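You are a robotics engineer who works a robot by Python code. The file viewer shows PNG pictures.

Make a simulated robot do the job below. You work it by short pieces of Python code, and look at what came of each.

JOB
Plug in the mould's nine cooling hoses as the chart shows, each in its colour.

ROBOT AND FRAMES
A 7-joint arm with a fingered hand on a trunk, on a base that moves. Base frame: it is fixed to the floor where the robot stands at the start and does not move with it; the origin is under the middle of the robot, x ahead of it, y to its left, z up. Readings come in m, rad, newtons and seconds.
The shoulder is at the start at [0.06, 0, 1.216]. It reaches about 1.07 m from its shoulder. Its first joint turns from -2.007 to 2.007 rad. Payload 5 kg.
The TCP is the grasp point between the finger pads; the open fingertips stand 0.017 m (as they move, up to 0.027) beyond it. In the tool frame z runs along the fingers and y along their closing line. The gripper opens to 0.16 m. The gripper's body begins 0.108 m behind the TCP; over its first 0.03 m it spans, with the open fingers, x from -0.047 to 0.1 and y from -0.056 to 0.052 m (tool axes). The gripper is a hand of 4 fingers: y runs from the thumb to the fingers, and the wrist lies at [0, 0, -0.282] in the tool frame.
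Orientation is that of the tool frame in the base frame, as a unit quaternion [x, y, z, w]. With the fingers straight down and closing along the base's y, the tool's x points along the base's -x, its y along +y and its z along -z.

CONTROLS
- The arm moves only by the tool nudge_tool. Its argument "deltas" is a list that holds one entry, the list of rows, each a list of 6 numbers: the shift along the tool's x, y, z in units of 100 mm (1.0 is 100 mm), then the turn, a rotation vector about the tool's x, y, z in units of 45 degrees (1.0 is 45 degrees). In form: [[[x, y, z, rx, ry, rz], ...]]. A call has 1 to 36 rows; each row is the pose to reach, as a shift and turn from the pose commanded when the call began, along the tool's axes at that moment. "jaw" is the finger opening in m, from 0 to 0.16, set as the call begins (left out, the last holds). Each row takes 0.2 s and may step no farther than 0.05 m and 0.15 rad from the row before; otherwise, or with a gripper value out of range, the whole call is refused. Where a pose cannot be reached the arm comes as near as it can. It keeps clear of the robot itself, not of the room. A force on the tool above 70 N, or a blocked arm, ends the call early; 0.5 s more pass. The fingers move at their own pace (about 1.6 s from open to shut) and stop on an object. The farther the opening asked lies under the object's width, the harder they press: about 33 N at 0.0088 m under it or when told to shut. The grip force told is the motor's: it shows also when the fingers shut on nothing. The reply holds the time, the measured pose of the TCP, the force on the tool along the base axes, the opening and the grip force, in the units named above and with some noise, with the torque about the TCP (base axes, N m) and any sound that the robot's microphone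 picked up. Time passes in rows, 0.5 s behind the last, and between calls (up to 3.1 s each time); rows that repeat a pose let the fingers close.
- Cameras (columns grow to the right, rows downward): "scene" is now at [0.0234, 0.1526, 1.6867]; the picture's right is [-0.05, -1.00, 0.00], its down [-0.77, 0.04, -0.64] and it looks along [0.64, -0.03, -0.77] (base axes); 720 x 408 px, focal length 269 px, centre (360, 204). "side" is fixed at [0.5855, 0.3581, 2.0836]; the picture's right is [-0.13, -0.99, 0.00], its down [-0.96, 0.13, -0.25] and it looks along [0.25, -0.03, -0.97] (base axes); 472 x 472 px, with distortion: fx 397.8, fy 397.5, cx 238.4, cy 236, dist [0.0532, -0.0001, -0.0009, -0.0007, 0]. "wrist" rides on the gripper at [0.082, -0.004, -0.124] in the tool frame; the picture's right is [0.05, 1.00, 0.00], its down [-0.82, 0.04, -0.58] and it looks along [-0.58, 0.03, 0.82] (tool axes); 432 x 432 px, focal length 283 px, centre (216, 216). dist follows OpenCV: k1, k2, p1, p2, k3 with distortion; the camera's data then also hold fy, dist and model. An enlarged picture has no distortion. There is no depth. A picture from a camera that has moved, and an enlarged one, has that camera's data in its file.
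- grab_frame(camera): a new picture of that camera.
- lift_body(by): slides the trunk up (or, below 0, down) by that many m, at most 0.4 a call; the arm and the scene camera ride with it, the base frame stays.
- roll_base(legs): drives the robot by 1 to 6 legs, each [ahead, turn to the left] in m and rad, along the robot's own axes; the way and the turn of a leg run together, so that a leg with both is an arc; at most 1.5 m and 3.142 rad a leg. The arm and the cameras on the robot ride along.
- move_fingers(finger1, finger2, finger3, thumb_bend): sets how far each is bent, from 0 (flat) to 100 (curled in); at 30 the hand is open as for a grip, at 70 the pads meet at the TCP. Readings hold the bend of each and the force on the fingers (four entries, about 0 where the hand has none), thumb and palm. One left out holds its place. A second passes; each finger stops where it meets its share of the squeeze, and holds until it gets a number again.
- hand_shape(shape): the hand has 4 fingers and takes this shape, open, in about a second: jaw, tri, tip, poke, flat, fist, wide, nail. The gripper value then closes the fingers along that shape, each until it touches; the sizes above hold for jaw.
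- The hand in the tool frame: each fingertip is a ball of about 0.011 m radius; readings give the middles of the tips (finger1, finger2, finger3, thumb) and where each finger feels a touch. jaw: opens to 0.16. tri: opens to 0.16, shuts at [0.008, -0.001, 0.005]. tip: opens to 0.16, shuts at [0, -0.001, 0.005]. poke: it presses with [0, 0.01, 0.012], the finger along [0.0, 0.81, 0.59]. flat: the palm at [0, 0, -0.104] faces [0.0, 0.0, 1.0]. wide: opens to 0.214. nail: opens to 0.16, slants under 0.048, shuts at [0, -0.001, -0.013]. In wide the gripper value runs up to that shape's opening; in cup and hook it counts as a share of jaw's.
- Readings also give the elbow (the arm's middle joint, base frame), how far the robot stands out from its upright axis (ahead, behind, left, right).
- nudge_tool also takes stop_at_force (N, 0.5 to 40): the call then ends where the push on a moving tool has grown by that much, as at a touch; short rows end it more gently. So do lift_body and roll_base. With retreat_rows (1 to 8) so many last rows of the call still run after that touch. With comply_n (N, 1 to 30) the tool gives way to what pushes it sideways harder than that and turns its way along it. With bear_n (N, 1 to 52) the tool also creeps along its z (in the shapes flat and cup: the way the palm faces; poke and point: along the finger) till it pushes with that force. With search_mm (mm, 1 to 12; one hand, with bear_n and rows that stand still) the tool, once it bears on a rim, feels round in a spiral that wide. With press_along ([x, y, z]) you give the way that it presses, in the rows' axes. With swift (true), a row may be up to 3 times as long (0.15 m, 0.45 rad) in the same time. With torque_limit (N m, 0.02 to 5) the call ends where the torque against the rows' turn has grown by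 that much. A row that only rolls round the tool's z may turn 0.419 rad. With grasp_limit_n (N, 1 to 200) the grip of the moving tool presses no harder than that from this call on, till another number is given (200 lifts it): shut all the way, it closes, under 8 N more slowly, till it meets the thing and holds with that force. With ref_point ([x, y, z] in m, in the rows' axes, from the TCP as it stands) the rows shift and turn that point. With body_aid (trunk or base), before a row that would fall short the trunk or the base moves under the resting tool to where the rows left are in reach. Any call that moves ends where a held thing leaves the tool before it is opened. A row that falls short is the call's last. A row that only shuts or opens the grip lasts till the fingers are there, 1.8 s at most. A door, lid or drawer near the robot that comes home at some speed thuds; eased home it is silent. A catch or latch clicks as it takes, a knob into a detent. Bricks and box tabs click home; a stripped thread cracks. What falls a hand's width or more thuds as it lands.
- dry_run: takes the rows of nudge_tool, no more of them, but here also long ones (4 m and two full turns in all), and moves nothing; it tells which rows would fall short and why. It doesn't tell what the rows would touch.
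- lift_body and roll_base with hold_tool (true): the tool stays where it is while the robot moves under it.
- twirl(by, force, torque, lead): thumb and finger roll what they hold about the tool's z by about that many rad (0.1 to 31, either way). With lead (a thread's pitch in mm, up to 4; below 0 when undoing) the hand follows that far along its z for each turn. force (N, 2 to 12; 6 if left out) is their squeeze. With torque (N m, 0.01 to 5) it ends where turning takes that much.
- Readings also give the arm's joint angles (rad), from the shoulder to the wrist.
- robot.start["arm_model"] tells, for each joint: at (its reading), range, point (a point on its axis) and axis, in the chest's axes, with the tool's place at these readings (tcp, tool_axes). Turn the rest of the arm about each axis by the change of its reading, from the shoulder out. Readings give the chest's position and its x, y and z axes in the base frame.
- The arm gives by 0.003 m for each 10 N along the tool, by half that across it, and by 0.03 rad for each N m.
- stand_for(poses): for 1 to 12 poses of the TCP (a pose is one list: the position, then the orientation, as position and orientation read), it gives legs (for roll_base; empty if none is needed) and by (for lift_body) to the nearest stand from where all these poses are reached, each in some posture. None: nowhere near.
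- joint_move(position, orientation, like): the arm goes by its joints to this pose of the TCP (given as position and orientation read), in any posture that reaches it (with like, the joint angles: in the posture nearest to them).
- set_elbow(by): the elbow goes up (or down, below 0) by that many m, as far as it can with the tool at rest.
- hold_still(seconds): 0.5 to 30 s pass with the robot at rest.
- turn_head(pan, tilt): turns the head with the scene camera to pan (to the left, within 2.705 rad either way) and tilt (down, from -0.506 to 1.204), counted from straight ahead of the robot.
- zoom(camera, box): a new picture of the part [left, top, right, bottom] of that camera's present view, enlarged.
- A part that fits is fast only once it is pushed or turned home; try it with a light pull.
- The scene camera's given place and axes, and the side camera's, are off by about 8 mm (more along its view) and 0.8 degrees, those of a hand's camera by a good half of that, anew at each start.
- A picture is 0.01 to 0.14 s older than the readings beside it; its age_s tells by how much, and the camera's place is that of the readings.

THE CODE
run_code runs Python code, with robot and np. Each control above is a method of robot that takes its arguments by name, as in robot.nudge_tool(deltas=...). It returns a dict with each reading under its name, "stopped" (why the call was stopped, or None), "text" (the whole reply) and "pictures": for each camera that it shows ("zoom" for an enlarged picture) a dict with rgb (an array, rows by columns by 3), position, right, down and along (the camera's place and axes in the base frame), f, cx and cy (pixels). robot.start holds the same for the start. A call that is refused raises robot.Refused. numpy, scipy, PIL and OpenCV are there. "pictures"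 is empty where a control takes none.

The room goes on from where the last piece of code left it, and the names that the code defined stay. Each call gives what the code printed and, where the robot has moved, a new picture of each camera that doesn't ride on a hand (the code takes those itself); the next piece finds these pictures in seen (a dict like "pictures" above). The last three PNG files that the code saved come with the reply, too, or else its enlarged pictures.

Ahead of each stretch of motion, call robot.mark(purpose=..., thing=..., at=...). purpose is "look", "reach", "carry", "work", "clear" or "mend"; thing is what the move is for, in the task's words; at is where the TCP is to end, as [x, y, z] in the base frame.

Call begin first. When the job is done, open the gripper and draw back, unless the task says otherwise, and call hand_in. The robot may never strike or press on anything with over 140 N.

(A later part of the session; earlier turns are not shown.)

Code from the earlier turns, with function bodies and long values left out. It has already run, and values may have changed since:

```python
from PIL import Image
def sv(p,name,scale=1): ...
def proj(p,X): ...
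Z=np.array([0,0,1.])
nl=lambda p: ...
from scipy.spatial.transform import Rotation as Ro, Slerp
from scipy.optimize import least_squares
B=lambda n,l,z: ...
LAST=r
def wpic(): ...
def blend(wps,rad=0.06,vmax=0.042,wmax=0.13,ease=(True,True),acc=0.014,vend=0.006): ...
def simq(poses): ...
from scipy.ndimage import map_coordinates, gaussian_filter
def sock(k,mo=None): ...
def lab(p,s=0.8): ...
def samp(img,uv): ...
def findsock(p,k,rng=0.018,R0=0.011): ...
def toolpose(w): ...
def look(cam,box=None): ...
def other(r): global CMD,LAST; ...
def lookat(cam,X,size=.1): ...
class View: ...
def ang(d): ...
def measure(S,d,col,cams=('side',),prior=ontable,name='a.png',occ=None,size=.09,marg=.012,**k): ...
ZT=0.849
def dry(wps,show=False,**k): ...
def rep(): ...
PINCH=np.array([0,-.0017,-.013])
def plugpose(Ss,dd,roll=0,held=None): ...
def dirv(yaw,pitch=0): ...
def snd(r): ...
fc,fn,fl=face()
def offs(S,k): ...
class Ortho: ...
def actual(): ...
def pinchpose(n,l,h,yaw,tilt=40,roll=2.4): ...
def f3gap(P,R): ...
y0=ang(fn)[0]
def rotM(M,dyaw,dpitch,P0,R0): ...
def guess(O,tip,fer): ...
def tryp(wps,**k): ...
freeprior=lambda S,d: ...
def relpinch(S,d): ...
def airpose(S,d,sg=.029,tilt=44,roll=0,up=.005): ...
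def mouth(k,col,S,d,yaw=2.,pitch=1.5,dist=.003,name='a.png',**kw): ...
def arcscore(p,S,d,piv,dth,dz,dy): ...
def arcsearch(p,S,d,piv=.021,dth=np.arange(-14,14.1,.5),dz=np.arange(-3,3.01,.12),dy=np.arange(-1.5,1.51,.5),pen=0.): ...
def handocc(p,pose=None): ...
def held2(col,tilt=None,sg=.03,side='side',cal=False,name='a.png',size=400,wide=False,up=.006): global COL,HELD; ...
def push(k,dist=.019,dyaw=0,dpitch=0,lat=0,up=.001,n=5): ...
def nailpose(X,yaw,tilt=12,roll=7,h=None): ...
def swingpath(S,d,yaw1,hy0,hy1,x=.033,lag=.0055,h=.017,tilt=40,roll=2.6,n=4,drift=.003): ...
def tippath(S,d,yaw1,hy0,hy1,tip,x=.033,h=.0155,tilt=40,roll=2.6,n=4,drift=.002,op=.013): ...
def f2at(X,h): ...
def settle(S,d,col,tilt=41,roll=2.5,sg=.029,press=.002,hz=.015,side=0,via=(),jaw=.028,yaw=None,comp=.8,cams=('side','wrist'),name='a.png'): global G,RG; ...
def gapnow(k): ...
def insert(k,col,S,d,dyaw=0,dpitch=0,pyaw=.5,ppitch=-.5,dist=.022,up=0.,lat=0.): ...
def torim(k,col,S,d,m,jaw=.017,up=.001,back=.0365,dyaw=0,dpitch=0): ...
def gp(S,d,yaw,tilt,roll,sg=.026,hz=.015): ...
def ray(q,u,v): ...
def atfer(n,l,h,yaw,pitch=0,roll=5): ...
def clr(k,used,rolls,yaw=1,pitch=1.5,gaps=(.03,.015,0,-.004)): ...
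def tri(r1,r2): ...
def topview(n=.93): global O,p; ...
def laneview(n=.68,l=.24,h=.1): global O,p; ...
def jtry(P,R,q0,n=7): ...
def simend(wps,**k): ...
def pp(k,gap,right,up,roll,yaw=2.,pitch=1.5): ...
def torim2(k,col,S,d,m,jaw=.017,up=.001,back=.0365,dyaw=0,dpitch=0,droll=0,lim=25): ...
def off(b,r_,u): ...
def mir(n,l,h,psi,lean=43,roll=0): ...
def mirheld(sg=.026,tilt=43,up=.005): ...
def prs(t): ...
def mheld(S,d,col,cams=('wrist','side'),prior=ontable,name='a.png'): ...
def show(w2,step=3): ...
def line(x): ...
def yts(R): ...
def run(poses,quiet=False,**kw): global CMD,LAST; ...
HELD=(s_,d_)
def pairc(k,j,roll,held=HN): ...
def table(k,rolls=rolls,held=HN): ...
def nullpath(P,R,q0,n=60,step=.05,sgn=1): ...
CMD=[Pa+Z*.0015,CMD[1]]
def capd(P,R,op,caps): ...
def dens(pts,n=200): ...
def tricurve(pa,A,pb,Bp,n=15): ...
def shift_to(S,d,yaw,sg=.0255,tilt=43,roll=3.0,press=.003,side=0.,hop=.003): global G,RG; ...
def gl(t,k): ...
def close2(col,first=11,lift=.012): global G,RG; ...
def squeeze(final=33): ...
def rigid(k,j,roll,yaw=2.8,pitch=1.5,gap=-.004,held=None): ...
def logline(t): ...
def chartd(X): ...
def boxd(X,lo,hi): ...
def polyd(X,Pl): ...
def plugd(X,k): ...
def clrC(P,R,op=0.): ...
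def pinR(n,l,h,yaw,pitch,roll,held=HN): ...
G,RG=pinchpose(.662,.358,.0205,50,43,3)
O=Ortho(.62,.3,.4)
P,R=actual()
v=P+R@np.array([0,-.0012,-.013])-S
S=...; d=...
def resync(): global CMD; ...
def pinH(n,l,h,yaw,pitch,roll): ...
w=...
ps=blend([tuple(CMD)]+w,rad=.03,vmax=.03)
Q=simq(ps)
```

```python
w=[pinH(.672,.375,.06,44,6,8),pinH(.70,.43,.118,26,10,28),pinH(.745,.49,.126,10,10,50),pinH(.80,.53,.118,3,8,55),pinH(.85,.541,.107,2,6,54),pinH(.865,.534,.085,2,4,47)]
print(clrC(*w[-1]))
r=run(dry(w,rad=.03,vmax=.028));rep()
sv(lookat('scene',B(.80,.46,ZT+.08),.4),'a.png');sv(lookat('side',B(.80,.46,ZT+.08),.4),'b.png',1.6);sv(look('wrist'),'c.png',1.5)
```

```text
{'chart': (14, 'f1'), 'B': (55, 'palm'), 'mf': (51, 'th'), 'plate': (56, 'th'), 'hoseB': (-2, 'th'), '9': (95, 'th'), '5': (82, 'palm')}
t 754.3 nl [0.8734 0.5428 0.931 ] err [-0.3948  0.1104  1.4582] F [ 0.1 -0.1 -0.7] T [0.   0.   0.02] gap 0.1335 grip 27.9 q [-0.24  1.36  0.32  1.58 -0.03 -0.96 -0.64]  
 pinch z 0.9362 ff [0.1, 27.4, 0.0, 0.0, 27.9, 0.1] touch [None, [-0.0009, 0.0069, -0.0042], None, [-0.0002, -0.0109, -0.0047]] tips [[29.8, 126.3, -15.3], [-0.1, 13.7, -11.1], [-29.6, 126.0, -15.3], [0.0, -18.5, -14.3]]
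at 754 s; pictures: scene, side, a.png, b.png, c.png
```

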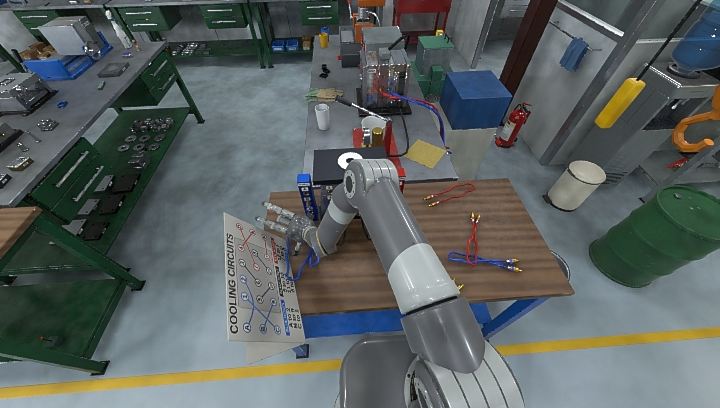

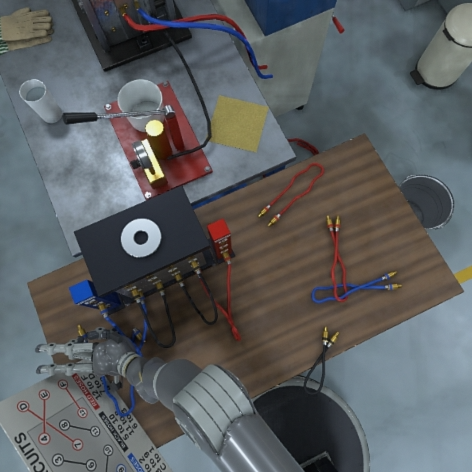

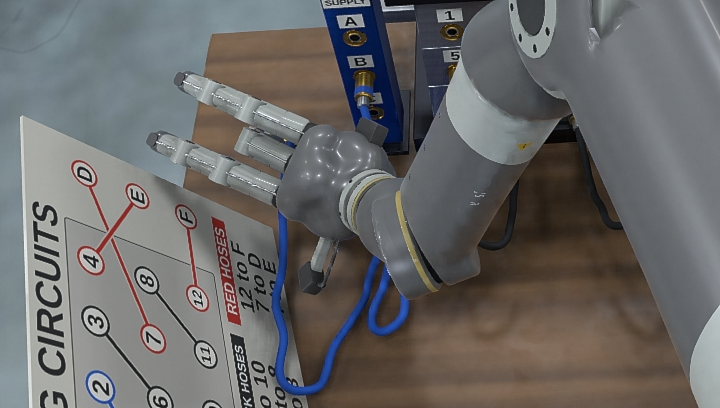

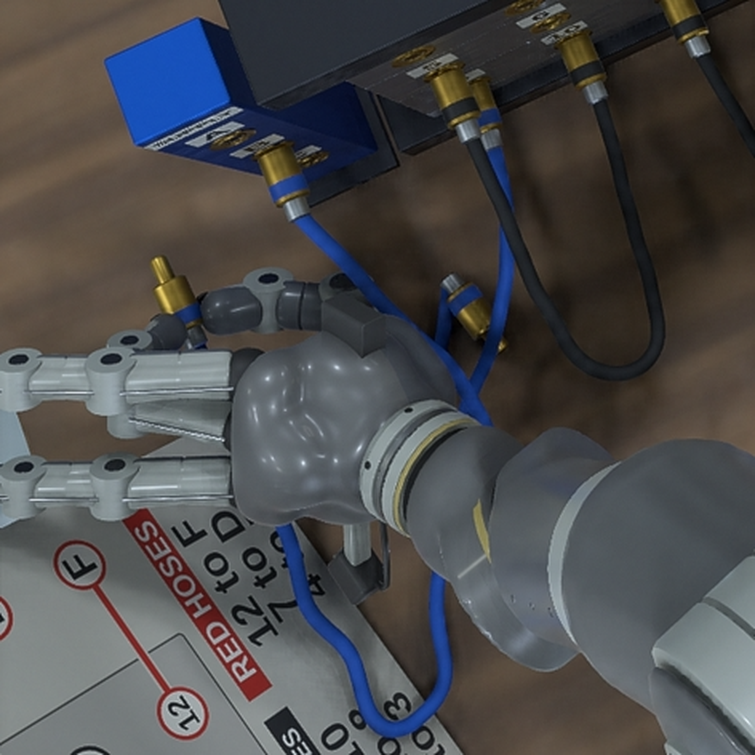

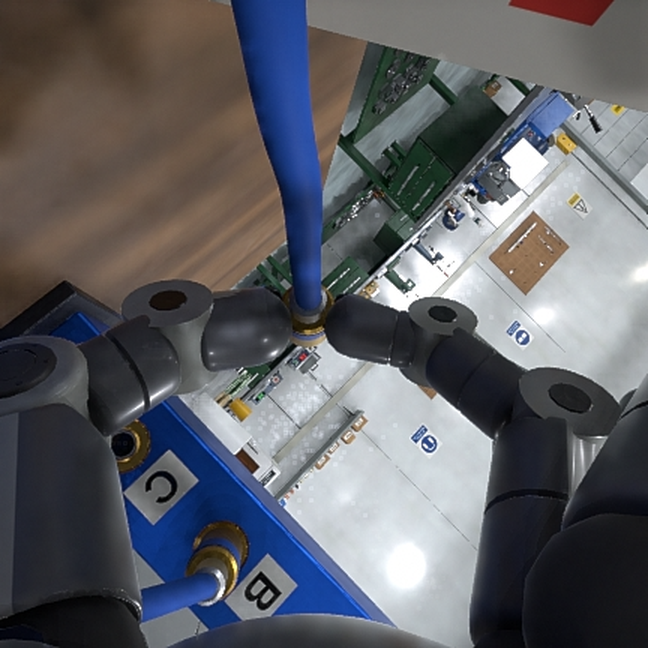

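```python
S,d,im=held2('b',cal=True,size=450)
print(nl(sock('C'))-[0,0,ZT],y0)
def ppH(k,gap,right,up,roll,yaw=2.,pitch=1.5): return plugpose(sock(k)-fn*gap-fl*right+Z*up,dirv(y0+yaw,pitch),roll)
for a in [(.036,-.06,.005,38),(.036,-.04,.0,30),(.034,-.02,0,24),(.03,0,0,20),(.017,0,0,20),(-.004,0,0,20),(-.004,0,0,10)]:
    P,R=ppH('C',*a);print(a,clrC(P,R))
```

```text
no sockets
plug [0.8923 0.5398 0.9348] (1.4, 5.1) (32.6, 0.5, -0.3, 0.0, 'alt', 29.8) (33.2, -0.2, 0.1, 0.2) | back 26.2 up 5.9, y -1.3, tilt 41.5 yaw -1.6
[0.9244 0.4542 0.065 ] -0.3
(0.036, -0.06, 0.005, 38) {'chart': (12, 'f1'), 'B': (57, 'th'), 'mf': (50, 'th'), 'plate': (53, 'th'), 'hoseB': (-21, 'th'), '9': (72, 'th'), '5': (73, 'palm')}
(0.036, -0.04, 0.0, 30) {'chart': (10, 'f1'), 'B': (53, 'th'), 'mf': (49, 'th'), 'plate': (53, 'th'), 'hoseB': (-7, 'th'), '9': (56, 'th'), '5': (70, 'palm')}
(0.034, -0.02, 0, 24) {'chart': (14, 'f1'), 'B': (46, 'f2'), 'mf': (47, 'th'), 'plate': (55, 'th'), 'hoseB': (11, 'th'), '9': (41, 'th'), '5': (58, 'th')}
(0.03, 0, 0, 20) {'chart': (25, 'f1'), 'B': (37, 'f2'), 'mf': (43, 'th'), 'plate': (55, 'th'), 'hoseB': (16, 'cam'), '9': (28, 'th'), '5': (45, 'th')}
(0.017, 0, 0, 20) {'chart': (33, 'f1'), 'B': (33, 'f2'), 'mf': (30, 'th'), 'plate': (49, 'th'), 'hoseB': (6, 'cam'), '9': (17, 'th'), '5': (36, 'th')}
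(-0.004, 0, 0, 20) {'chart': (50, 'f1'), 'B': (24, 'f2'), 'mf': (9, 'th'), 'plate': (43, 'th'), 'hoseB': (-6, 'cam'), '9': (4, 'th'), '5': (21, 'th')}
(-0.004, 0, 0, 10) {'chart': (42, 'f1'), 'B': (32, 'f3'), 'mf': (9, 'th'), 'plate': (49, 'th'), 'hoseB': (-2, 'cam'), '9': (14, 'th'), '5': (19, 'th')}
at 754 s; pictures: a.png
```

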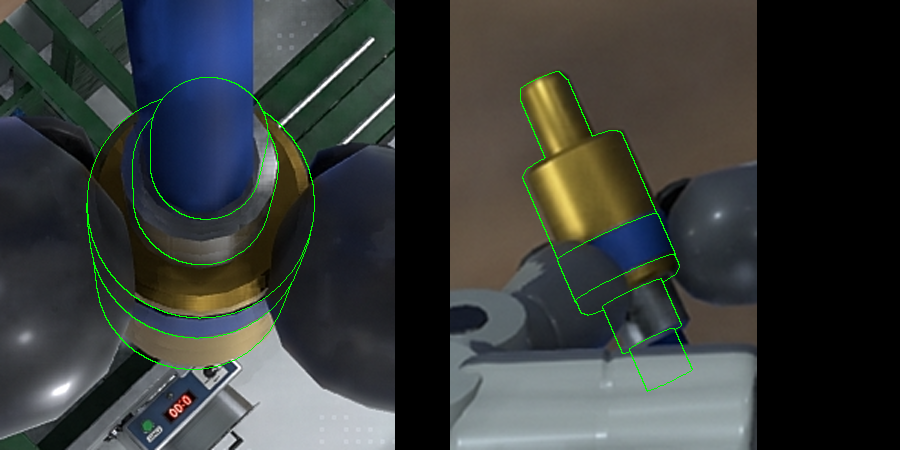

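```python
w=[ppH('C',.036,-.06,.005,38),ppH('C',.036,-.04,.0,30),ppH('C',.034,-.02,0,24),ppH('C',.03,0,0,18)]
r=run(dry(w,rad=.01,vmax=.016),stop_at_force=8);rep()
sv(lookat('scene',B(.80,.44,ZT+.08),.4),'a.png');sv(lookat('side',B(.80,.44,ZT+.08),.4),'b.png',1.6);sv(look('wrist'),'c.png',1.5)
```

```text
t 758.4 nl [0.8767 0.4568 0.9119] err [0.2651 0.5188 1.2865] F [-0.4 -0.1 -1. ] T [ 0.04 -0.05 -0.03] gap 0.1335 grip 27.5 q [-0.52  1.2  -0.03  1.66  0.3  -0.61 -1.  ]  
 pinch z 0.9205 ff [0.0, 27.2, 0.0, 0.0, 27.1, 0.0] touch [None, [-0.0004, 0.0075, -0.0038], None, [-0.0013, -0.0112, -0.0048]] tips [[29.8, 126.3, -15.3], [-0.1, 13.7, -11.1], [-29.6, 126.0, -15.3], [0.0, -18.5, -14.3]]
at 758 s; pictures: scene, side, a.png, b.png, c.png
```

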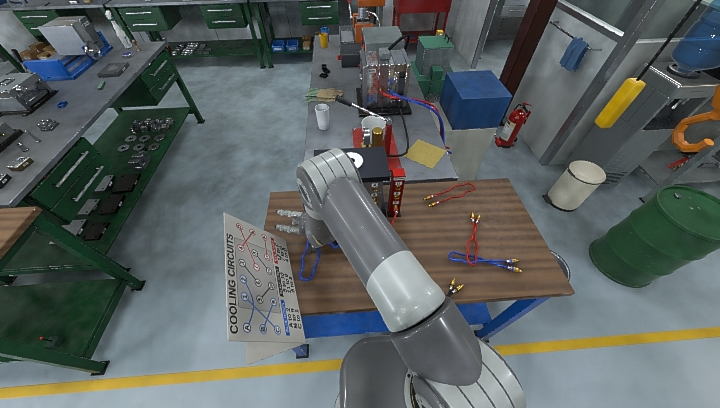

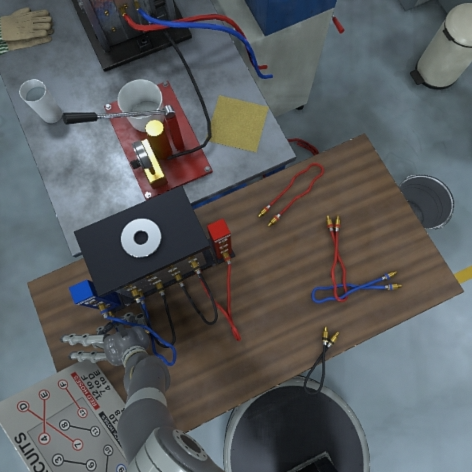

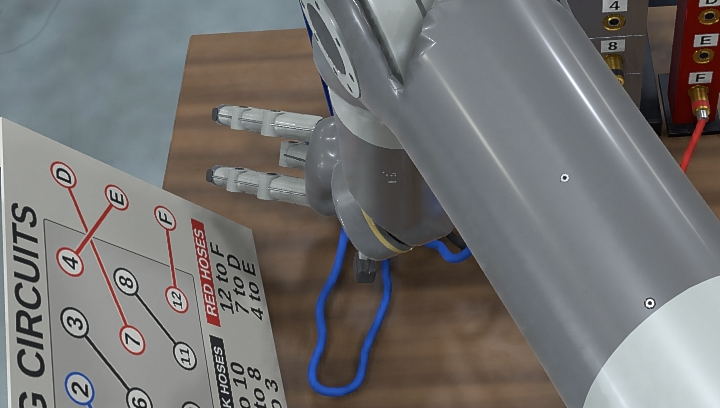

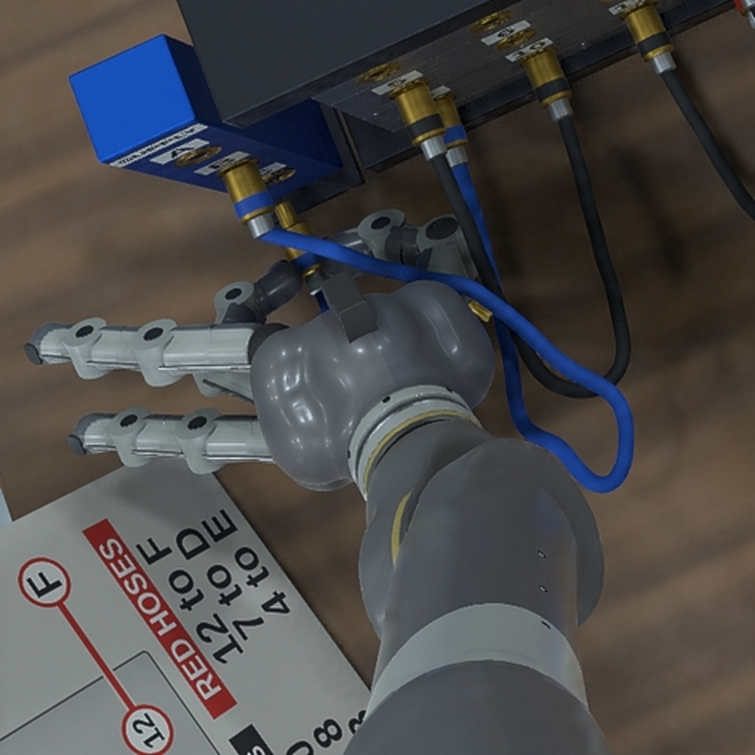

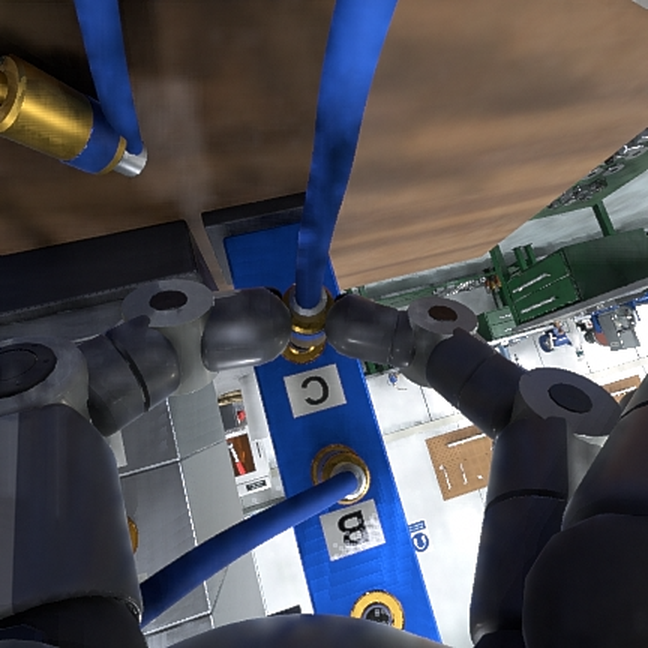

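```python
H0=HELD
S,d,im=held2('b',cal=True,size=450); print(offs(S+d*.014,'C'))
sv(lookat('wrist',sock('C'),.08),'b.png');sv(lookat('side',sock('C')-fn*.02,.1),'c.png')
```

```text
no sockets
plug [0.8948 0.4552 0.9156] (3.4, 2.2) (33.2, 0.5, -0.2, 0.0, 'alt', 27.7) (34.6, 0.8, -0.1, -0.0) | back 25.8 up 6.0, y -1.4, tilt 41.2 yaw 0.3
[-15.6   1.7   2.1]
at 758 s; pictures: a.png, b.png, c.png
```

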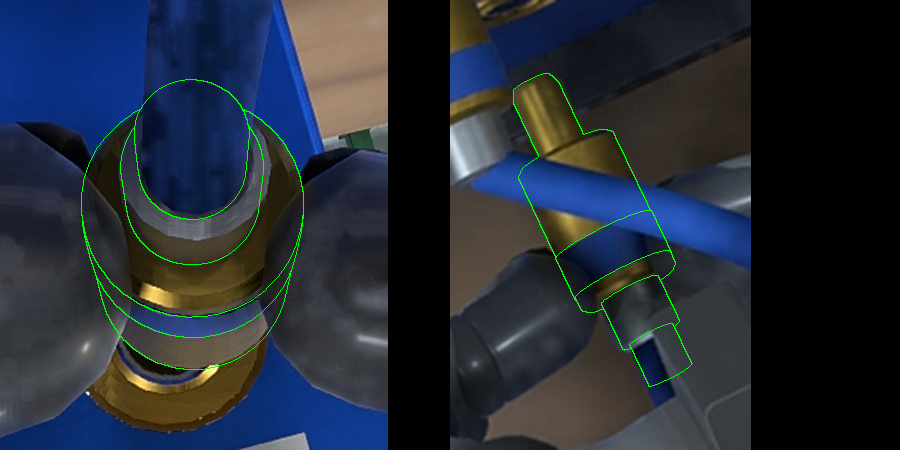

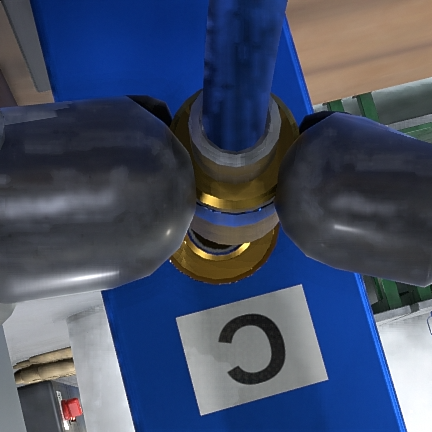

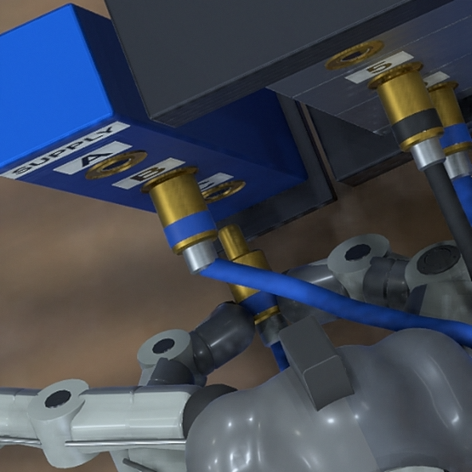

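```python
ims=[]
for k in ('C','A'):
    p=lookat('wrist',sock(k),.05);o=findsock(p,k,rng=.004,R0=.0115);print(k,o and {a:(np.round(b,4) if not isinstance(b,np.ndarray) or b.size<4 else '') for a,b in o.items()})
    im=p['rgb'].copy()
    for t in np.linspace(0,2*np.pi,90):
        X=sock(k)+(fl*np.cos(t)+Z*np.sin(t))*.0115;v=X-p['position'];u=p['cx']+p['f']*(v@p['right'])/(v@p['along']);vv=p['cy']+p['f']*(v@p['down'])/(v@p['along'])
        import cv2;cv2.circle(im,(int(round(u)),int(round(vv))),1,(0,255,0),-1)
    ims.append(im)
Image.fromarray(np.hstack(ims)).save('a.png')
```

```text
C None
A None
at 758 s; pictures: a.png
```

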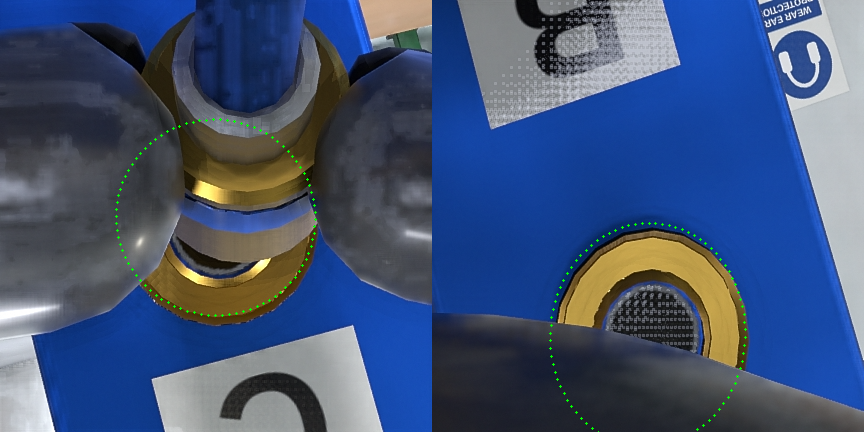

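```python
def ringoff(k,name='b.png',size=.05):
    p=lookat('wrist',sock(k),size);im=p['rgb'].copy()
    for t in np.linspace(0,2*np.pi,90):
        u,vv=proj(p,sock(k)+(fl*np.cos(t)+Z*np.sin(t))*.0115);cv2.circle(im,(int(round(u)),int(round(vv))),1,(0,255,0),-1)
    return im
S,d,o=mouth('C','b',S-Z*.0009,d,yaw=2.8,pitch=1.5)
Image.fromarray(np.hstack([ringoff('C'),ringoff('A')])).save('b.png');sv(lookat('side',sock('C')-fn*.02,.1),'c.png',1.5)
```

```text
no sockets
plug [0.9081 0.4531 0.9156] (-0.5, 3.6) (36.8, 0.0, 0.1, 0.0, 'alt', 27.9) (32.4, 2.8, -0.1, 0.2) | back 27.4 up 6.6, y -1.2, tilt 38.6 yaw -2.2
tip [-2.3 -1.3  2.5] dir (-0.5, 3.6) f3 gap 19.8 F [ 0.2 -0.5 -0.2]
at 759 s; pictures: scene, side, a.png, b.png, c.png
```

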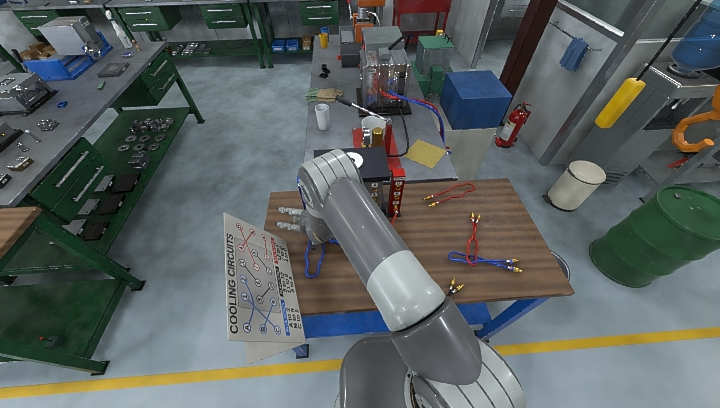

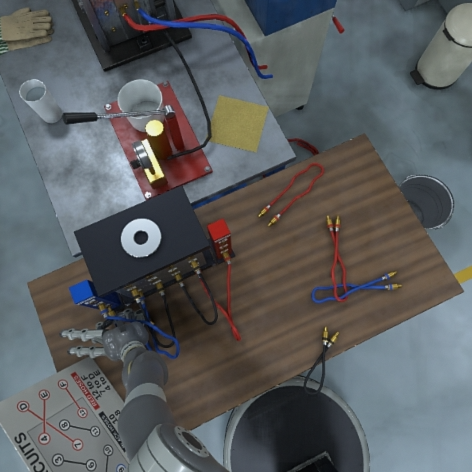

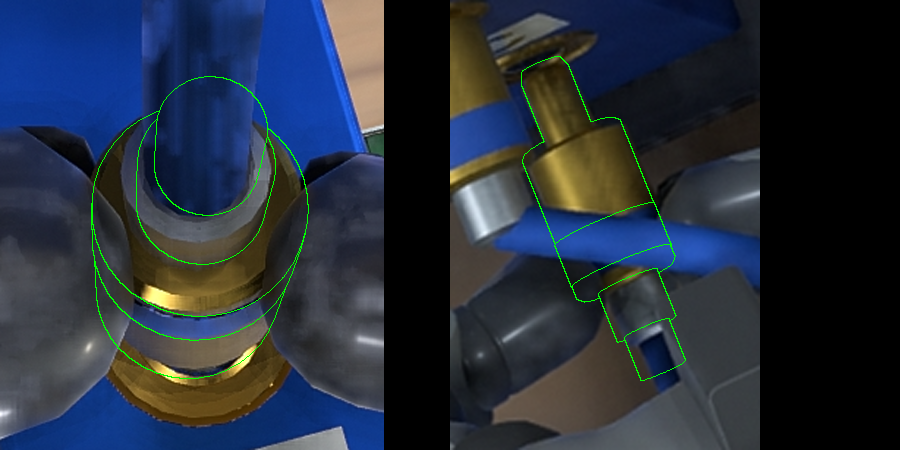

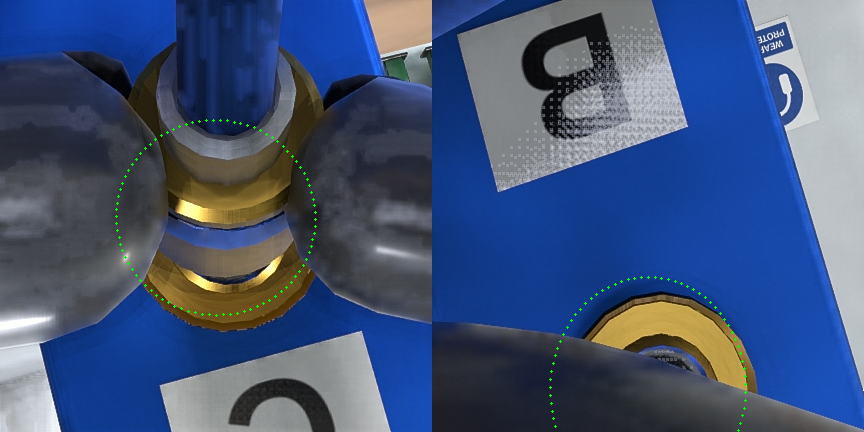

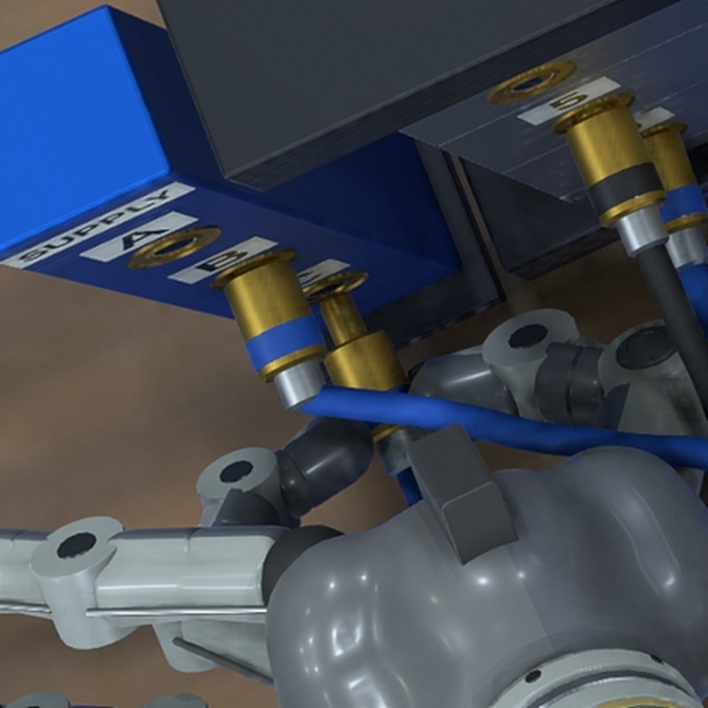

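```python
def ringfit(p,k,guess_=(0,0)):
    X=sock(k);cx,cy=guess_;th=np.linspace(0,2*np.pi,120,endpoint=False);rs=np.arange(.008,.0155,5e-5);Lb=lab(p)
    for it in range(3):
        a=cx+np.cos(th)[:,None]*rs;b=cy+np.sin(th)[:,None]*rs
        J=samp(Lb,proj(p,X+a[...,None]*fl+b[...,None]*Z));v=gaussian_filter(J[...,2]-.5*np.abs(J[...,1]-4),(0,3))
        gr=-np.gradient(v,axis=1);i=gr.argmax(1);re_=rs[i];n_=len(rs)
        inner=v[np.arange(120),np.clip(i-20,0,n_-1)];outer=v[np.arange(120),np.clip(i+16,0,n_-1)]
        m=(inner>10)&(outer<(-15 if k in 'ABC' else -8))&(i>10)&(i<n_-10)
        ex,ey=(cx+np.cos(th)*re_)[m],(cy+np.sin(th)*re_)[m]
        s=least_squares(lambda x:(np.hypot(ex-x[0],ey-x[1])-.0115)*1e3,[cx,cy],loss='cauchy',f_scale=.15,x_scale=1e-3);cx,cy=s.x
    return np.array([cx,cy]),m.sum(),np.mean(np.abs(s.fun)<.3)
HELD=H0
out=[]
for i in range(3):
    p=lookat('wrist',sock('C'),.05);P,R=toolpose(p);o,n_,inl=ringfit(p,'C',(0,.001))
    S,d=P+R@HELD[0]-fl*o[0]-Z*o[1],R@HELD[1];print((o*1e3).round(1),n_,inl,offs(S+d*.014,'C'),ang(d));out.append((S,d))
S,d=np.mean(out,0);d/=np.linalg.norm(d)
ps=lookat('side',S-d*.012,.07);pw=lookat('wrist',S-d*.018,.055);P,R=toolpose(pw)
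Image.fromarray(np.hstack([View(pw,'b',P+R@HELD[0],R@HELD[1]).show(P+R@HELD[0],R@HELD[1],size=450),View(ps,'b',S,d).show(S,d,size=450)])).save('a.png')
```

```text
[0.7 2. ] 41 1.0 [-2.4  1.9  1.4] (1.1, 1.3)
[0.7 2. ] 41 1.0 [-2.4  1.9  1.4] (1.1, 1.3)
[0.7 2. ] 41 1.0 [-2.4  1.9  1.4] (1.1, 1.3)
at 759 s; pictures: a.png
```

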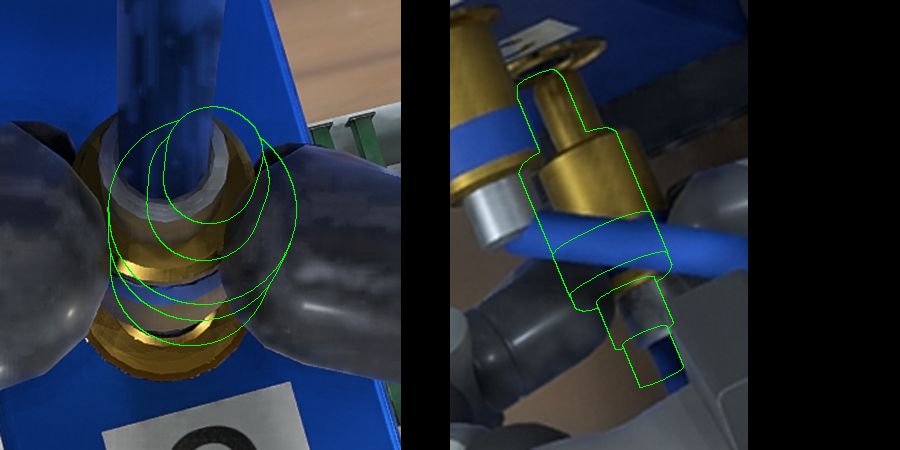

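```python
P,R=toolpose(wpic());p=lookat('wrist',sock('C'),.05);o,n_,inl=ringfit(p,'C',(0,.001))
S,d=P+R@HELD[0]-fl*o[0]-Z*o[1],R@HELD[1];print((o*1e3).round(1),n_,inl,offs(S+d*.014,'C'),ang(d))
ps=lookat('side',S-d*.012,.07);pw=lookat('wrist',S-d*.018,.055)
Image.fromarray(np.hstack([View(pw,'b',P+R@HELD[0],R@HELD[1]).show(P+R@HELD[0],R@HELD[1],size=450),View(ps,'b',S,d).show(S,d,size=450)])).save('a.png')
```

```text
[0.7 2. ] 41 1.0 [-3.7 -1.4 -0.8] (1.0, 1.1)
at 759 s; pictures: a.png
```

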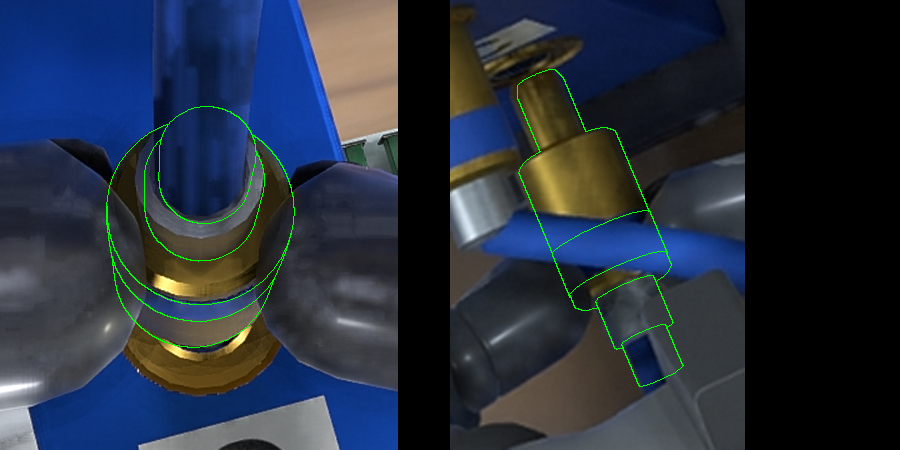

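```python
robot.mark(purpose='work',thing='blue hose C-1: push plug into port C',at=(CMD[0]+fn*.02).tolist())
ok=insert('C','b',S,d,dyaw=1.0);print(ok)
sv(lookat('side',sock('C')-fn*.02,.1),'c.png',1.5);sv(look('wrist'),'b.png',1.5)
```

```text
t 761.4 nl [0.8996 0.4562 0.9119] err [0. 0. 0.] F [ 2.2  0.4 -0.8] T [ 0.02 -0.06 -0.07] gap 0.1335 grip 26.4 q [-0.5   1.22 -0.03  1.59  0.26 -0.54 -1.  ] STOP stopped in row 6: the force on the tool changed by as much as was asked; the commanded pose now lies on the row's line, as far along as the tool got 
  >> ["stopped in row 6: the force on the tool changed by as much as was asked; the commanded pose now lies on the row's line, as far along as the tool got"]
gap after feed 7.0 F [ 2.2  0.4 -0.8]
t 762.9 nl [0.91   0.4565 0.9126] err [-11.0327   0.3581   0.7457] F [-18.5   0.    4.3] T [ 0.05 -0.11 -0.17] gap 0.1335 grip 31.8 q [-0.48  1.23 -0.02  1.54  0.21 -0.48 -1.01]  
  ff [0.0, 32.7, 0.0, 0.1, 31.3, 0.0] f3 gap -1.6 heard None
no sockets
gap 14.4 mm dir (-0.9, 1.5) (19.2, -2.0, 0.8, -0.4, 'alt', 17.1) pinch back 7.9 left -0.6 up 4.3
False
at 763 s; pictures: scene, side, a.png, c.png, b.png
```

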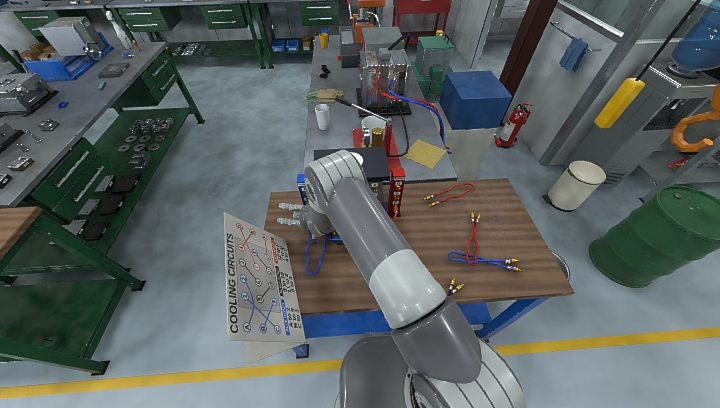

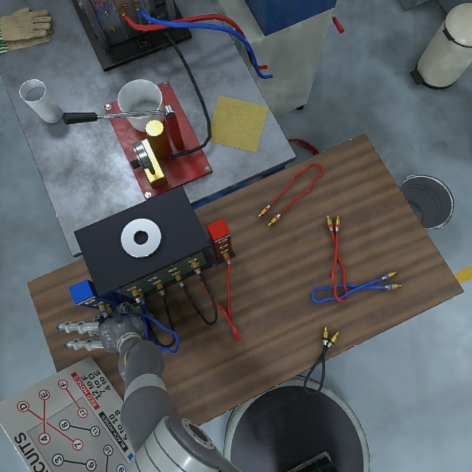

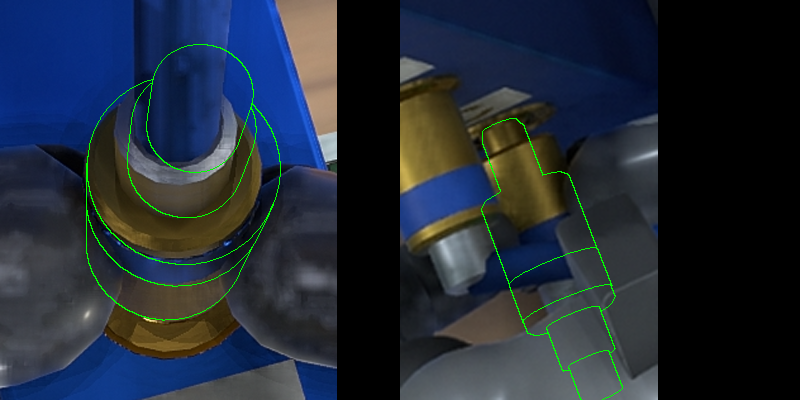

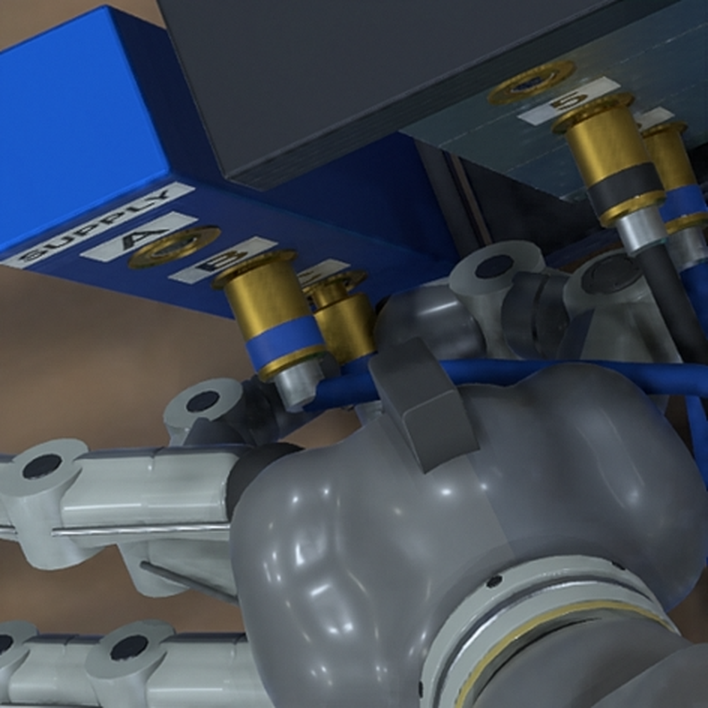

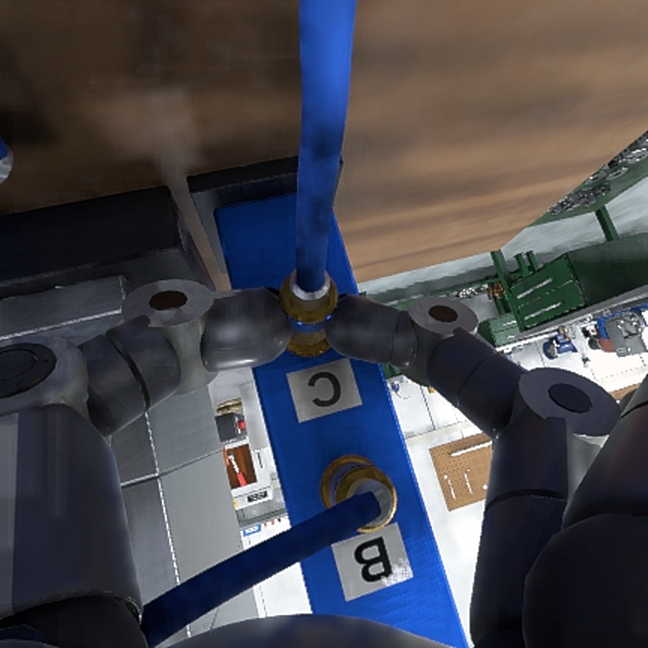

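```python
ps=lookat('side',sock('C')-fn*.018,.06);pw=lookat('wrist',sock('C')-fn*.022,.06)
ims=[]
for g in (.004,.006):
    d=dirv(y0,0);S=sock('C')-d*g;ims.append(np.hstack([View(ps,'b',S,d).show(S,d,size=420),View(pw,'b',S,d).show(S,d,size=420)]))
Image.fromarray(np.vstack(ims)).save('a.png');sv(ps,'b.png',1.5)
```

```text
at 763 s; pictures: a.png, b.png
```

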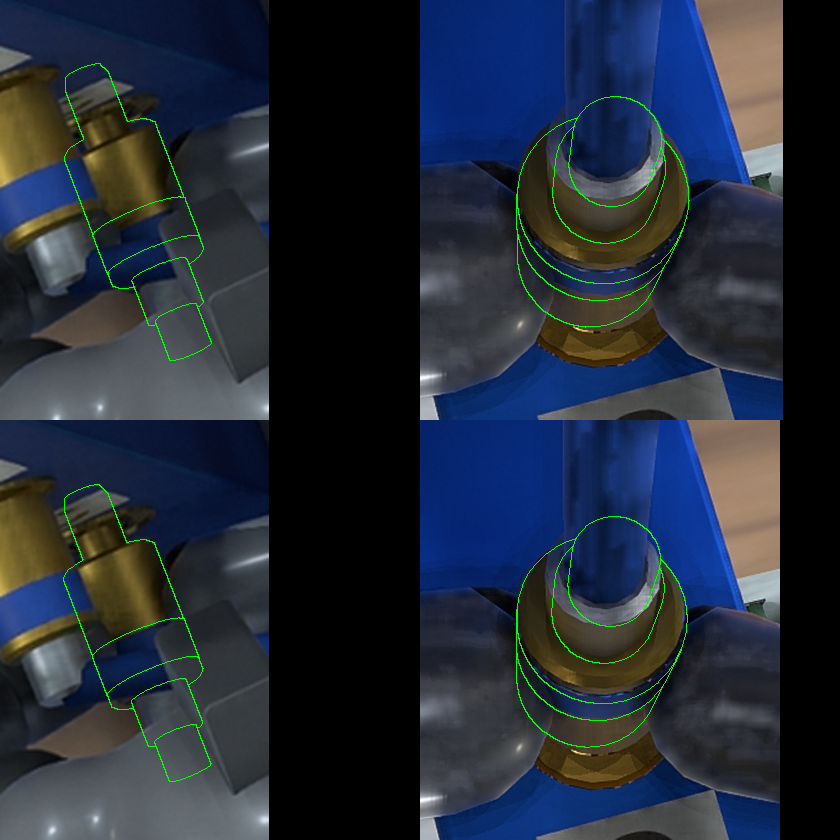

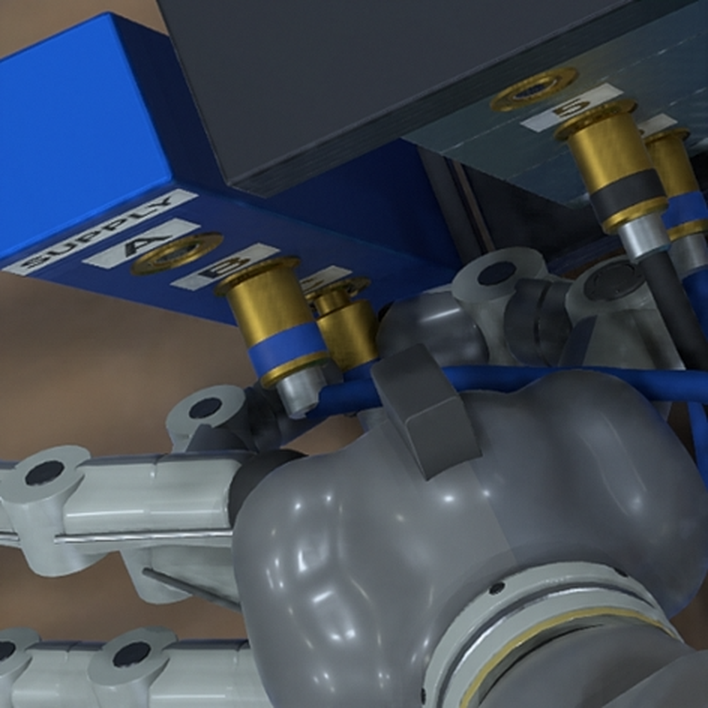

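```python
P,R=toolpose(wpic());p=lookat('wrist',sock('C'),.05);o,n_,inl=ringfit(p,'C',(0,.001));print(o*1e3,n_,inl)
T=np.array(LAST['fingertips']);m=P+R@(T[1]*.56+T[3]*.44)-fl*o[0]-Z*o[1];d=dirv(y0,0);S=sock('C')-d*.0057
v=m-S;print('back %.1f left %.1f up %.1f'%(-v@fn*1e3,v@fl*1e3,v[2]*1e3),yts(R),np.degrees(np.arcsin(fn@R[:,1])),np.degrees(np.arcsin(fn@R[:,2])))
robot.mark(purpose='work',thing='blue hose C-1: push plug home from behind its collar',at=(CMD[0]).tolist())
P1,R1=torim2('C','b',S,d,m,jaw=.017,up=.003,back=.035)
sv(lookat('wrist',sock('C')-fn*.025,.07),'a.png');sv(lookat('side',sock('C')-fn*.02,.1),'c.png',1.5)
```

```text
[0.9302 2.0511] 34 0.9411764705882353
back 16.7 left -1.9 up 4.3 (np.float64(1.1), np.float64(41.5), np.float64(15.6)) -3.512024654061168 40.90524257286844
t 764.3 nl [0.8913 0.4589 0.9103] err [-0.4543  0.8916 -0.2208] F [ 0.6  1.  -0.2] T [-0.06  0.02 -0.07] gap 0.0182 grip 0.1 q [-0.51  1.21 -0.03  1.61  0.25 -0.54 -0.99]  
 pinch z 0.9183 ff [0.0, 0.0, 0.0, 0.1, 0.0, 0.0] touch None tips [[29.7, 124.8, -14.9], [-0.4, 19.1, -12.3], [-29.8, 125.2, -15.3], [1.1, -21.7, -13.0]]
at 764 s; pictures: scene, side, a.png, c.png
```

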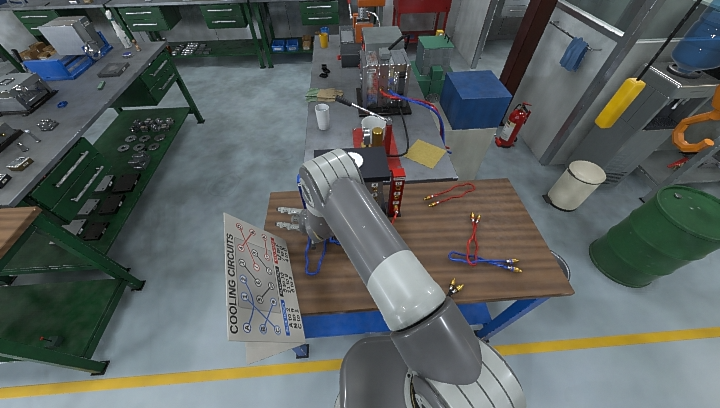

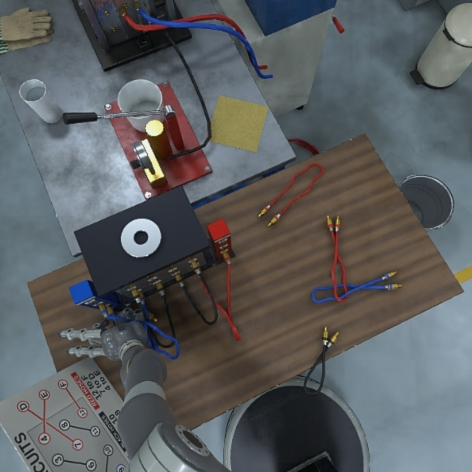

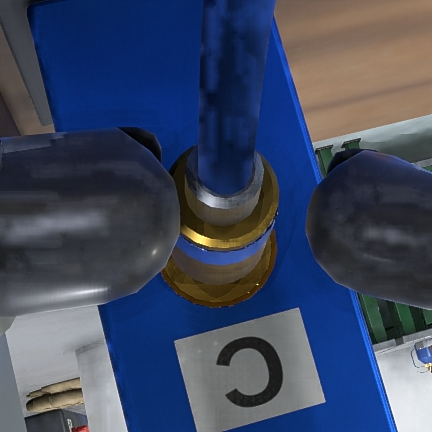

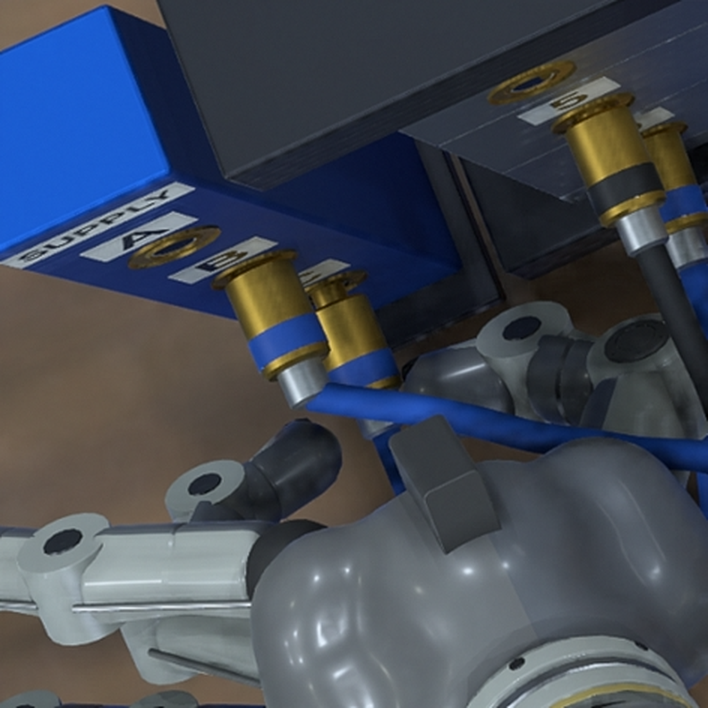

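```python
Pn=CMD[0]-CMD[1][:,1]*.0012
r=run([(Pn,CMD[1])]*3,jaw=.003,grasp_limit_n=25);rep()
sv(lookat('wrist',sock('C')-fn*.025,.07),'a.png');sv(lookat('side',sock('C')-fn*.02,.1),'c.png',1.5)
```

```text
t 765.3 nl [0.8894 0.4561 0.9099] err [-2.4977 -0.7983 -0.2519] F [0.1 1.5 0.3] T [-0.06 -0.01 -0.03] gap 0.008 grip 25.0 q [-0.51  1.21 -0.03  1.61  0.24 -0.55 -0.99]  
 pinch z 0.9190 ff [0.1, 12.3, 0.0, 0.0, 12.0, 0.0] touch [None, [-0.004, 0.0062, -0.0004], None, [-0.0039, -0.0114, -0.0017]] tips [[29.9, 122.2, -12.8], [0.1, 13.1, -11.0], [-30.6, 120.8, -12.5], [0.1, -19.9, -14.3]]
at 765 s; pictures: scene, side, a.png, c.png
```

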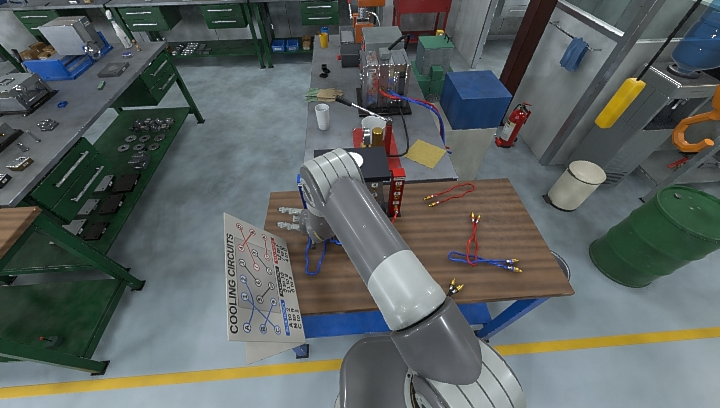

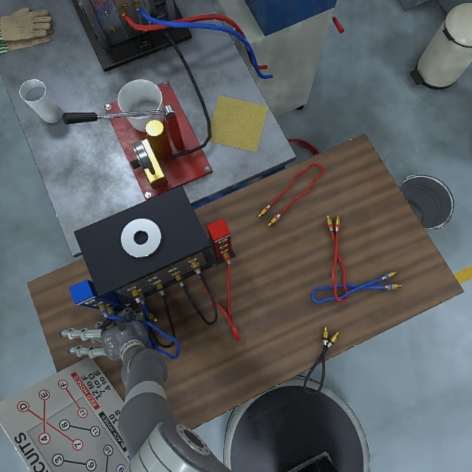

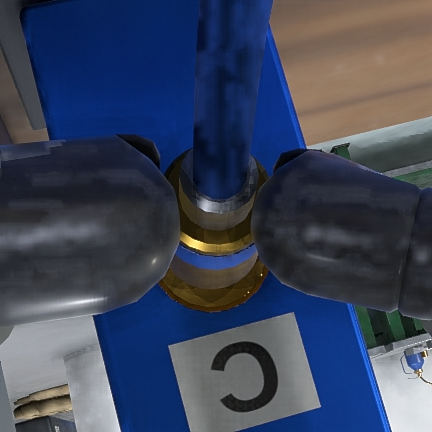

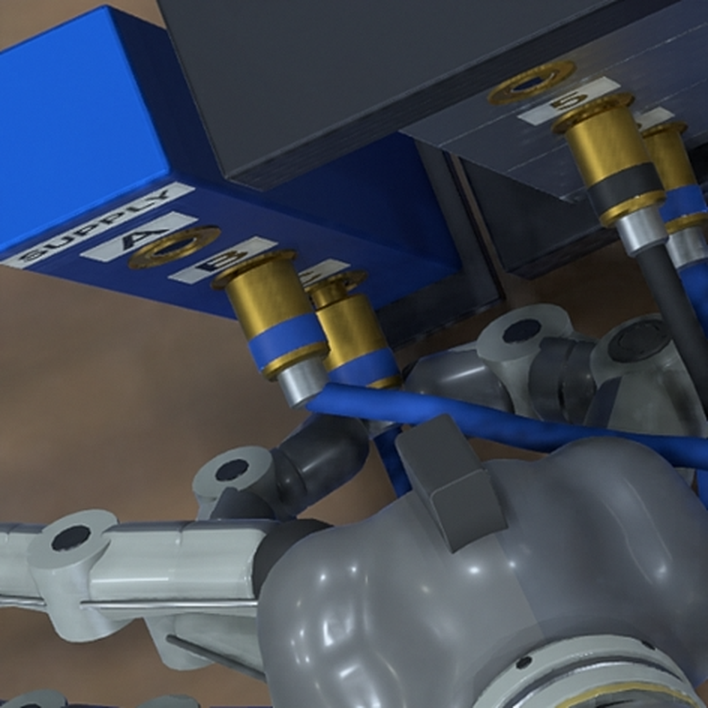

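```python
r=other(robot.move_fingers(finger1=0,finger3=0));rep()
r=push('C',dist=.018,up=0.0);snd(r);rep()
sv(lookat('wrist',sock('C')-fn*.025,.07),'a.png');sv(lookat('side',sock('C')-fn*.02,.1),'c.png',1.5)
```

```text
pinch z 0.9190 ff [0.0, 20.0, 0.0, 0.1, 21.0, 0.0] touch [None, [-0.0047, 0.0054, -0.0006], None, [-0.0033, -0.0105, -0.0014]] tips [[29.8, 120.9, -12.1], [0.1, 13.1, -11.0], [-29.4, 126.2, -16.5], [0.1, -19.9, -14.3]]
t 767.7 nl [0.8998 0.4573 0.9093] err [-10.1028   0.5375  -0.8519] F [-15.8   1.3   2. ] T [ 0.09 -0.05 -0.14] gap 0.1289 grip 23.7 q [-0.5   1.23 -0.03  1.57  0.22 -0.51 -0.99]  
  ff [0.0, 24.9, 0.0, 0.0, 22.1, 0.1] f3 gap 9.3 heard None
 pinch z 0.9186 ff [0.0, 24.9, 0.0, 0.0, 22.1, 0.1] touch [None, [-0.0003, 0.0069, -0.0047], None, [-0.0029, -0.0116, -0.0025]] tips [[29.8, 120.9, -12.1], [-0.3, 14.9, -11.4], [-29.4, 126.2, -16.5], [0.1, -18.5, -13.9]]
at 768 s; pictures: scene, side, a.png, c.png
```

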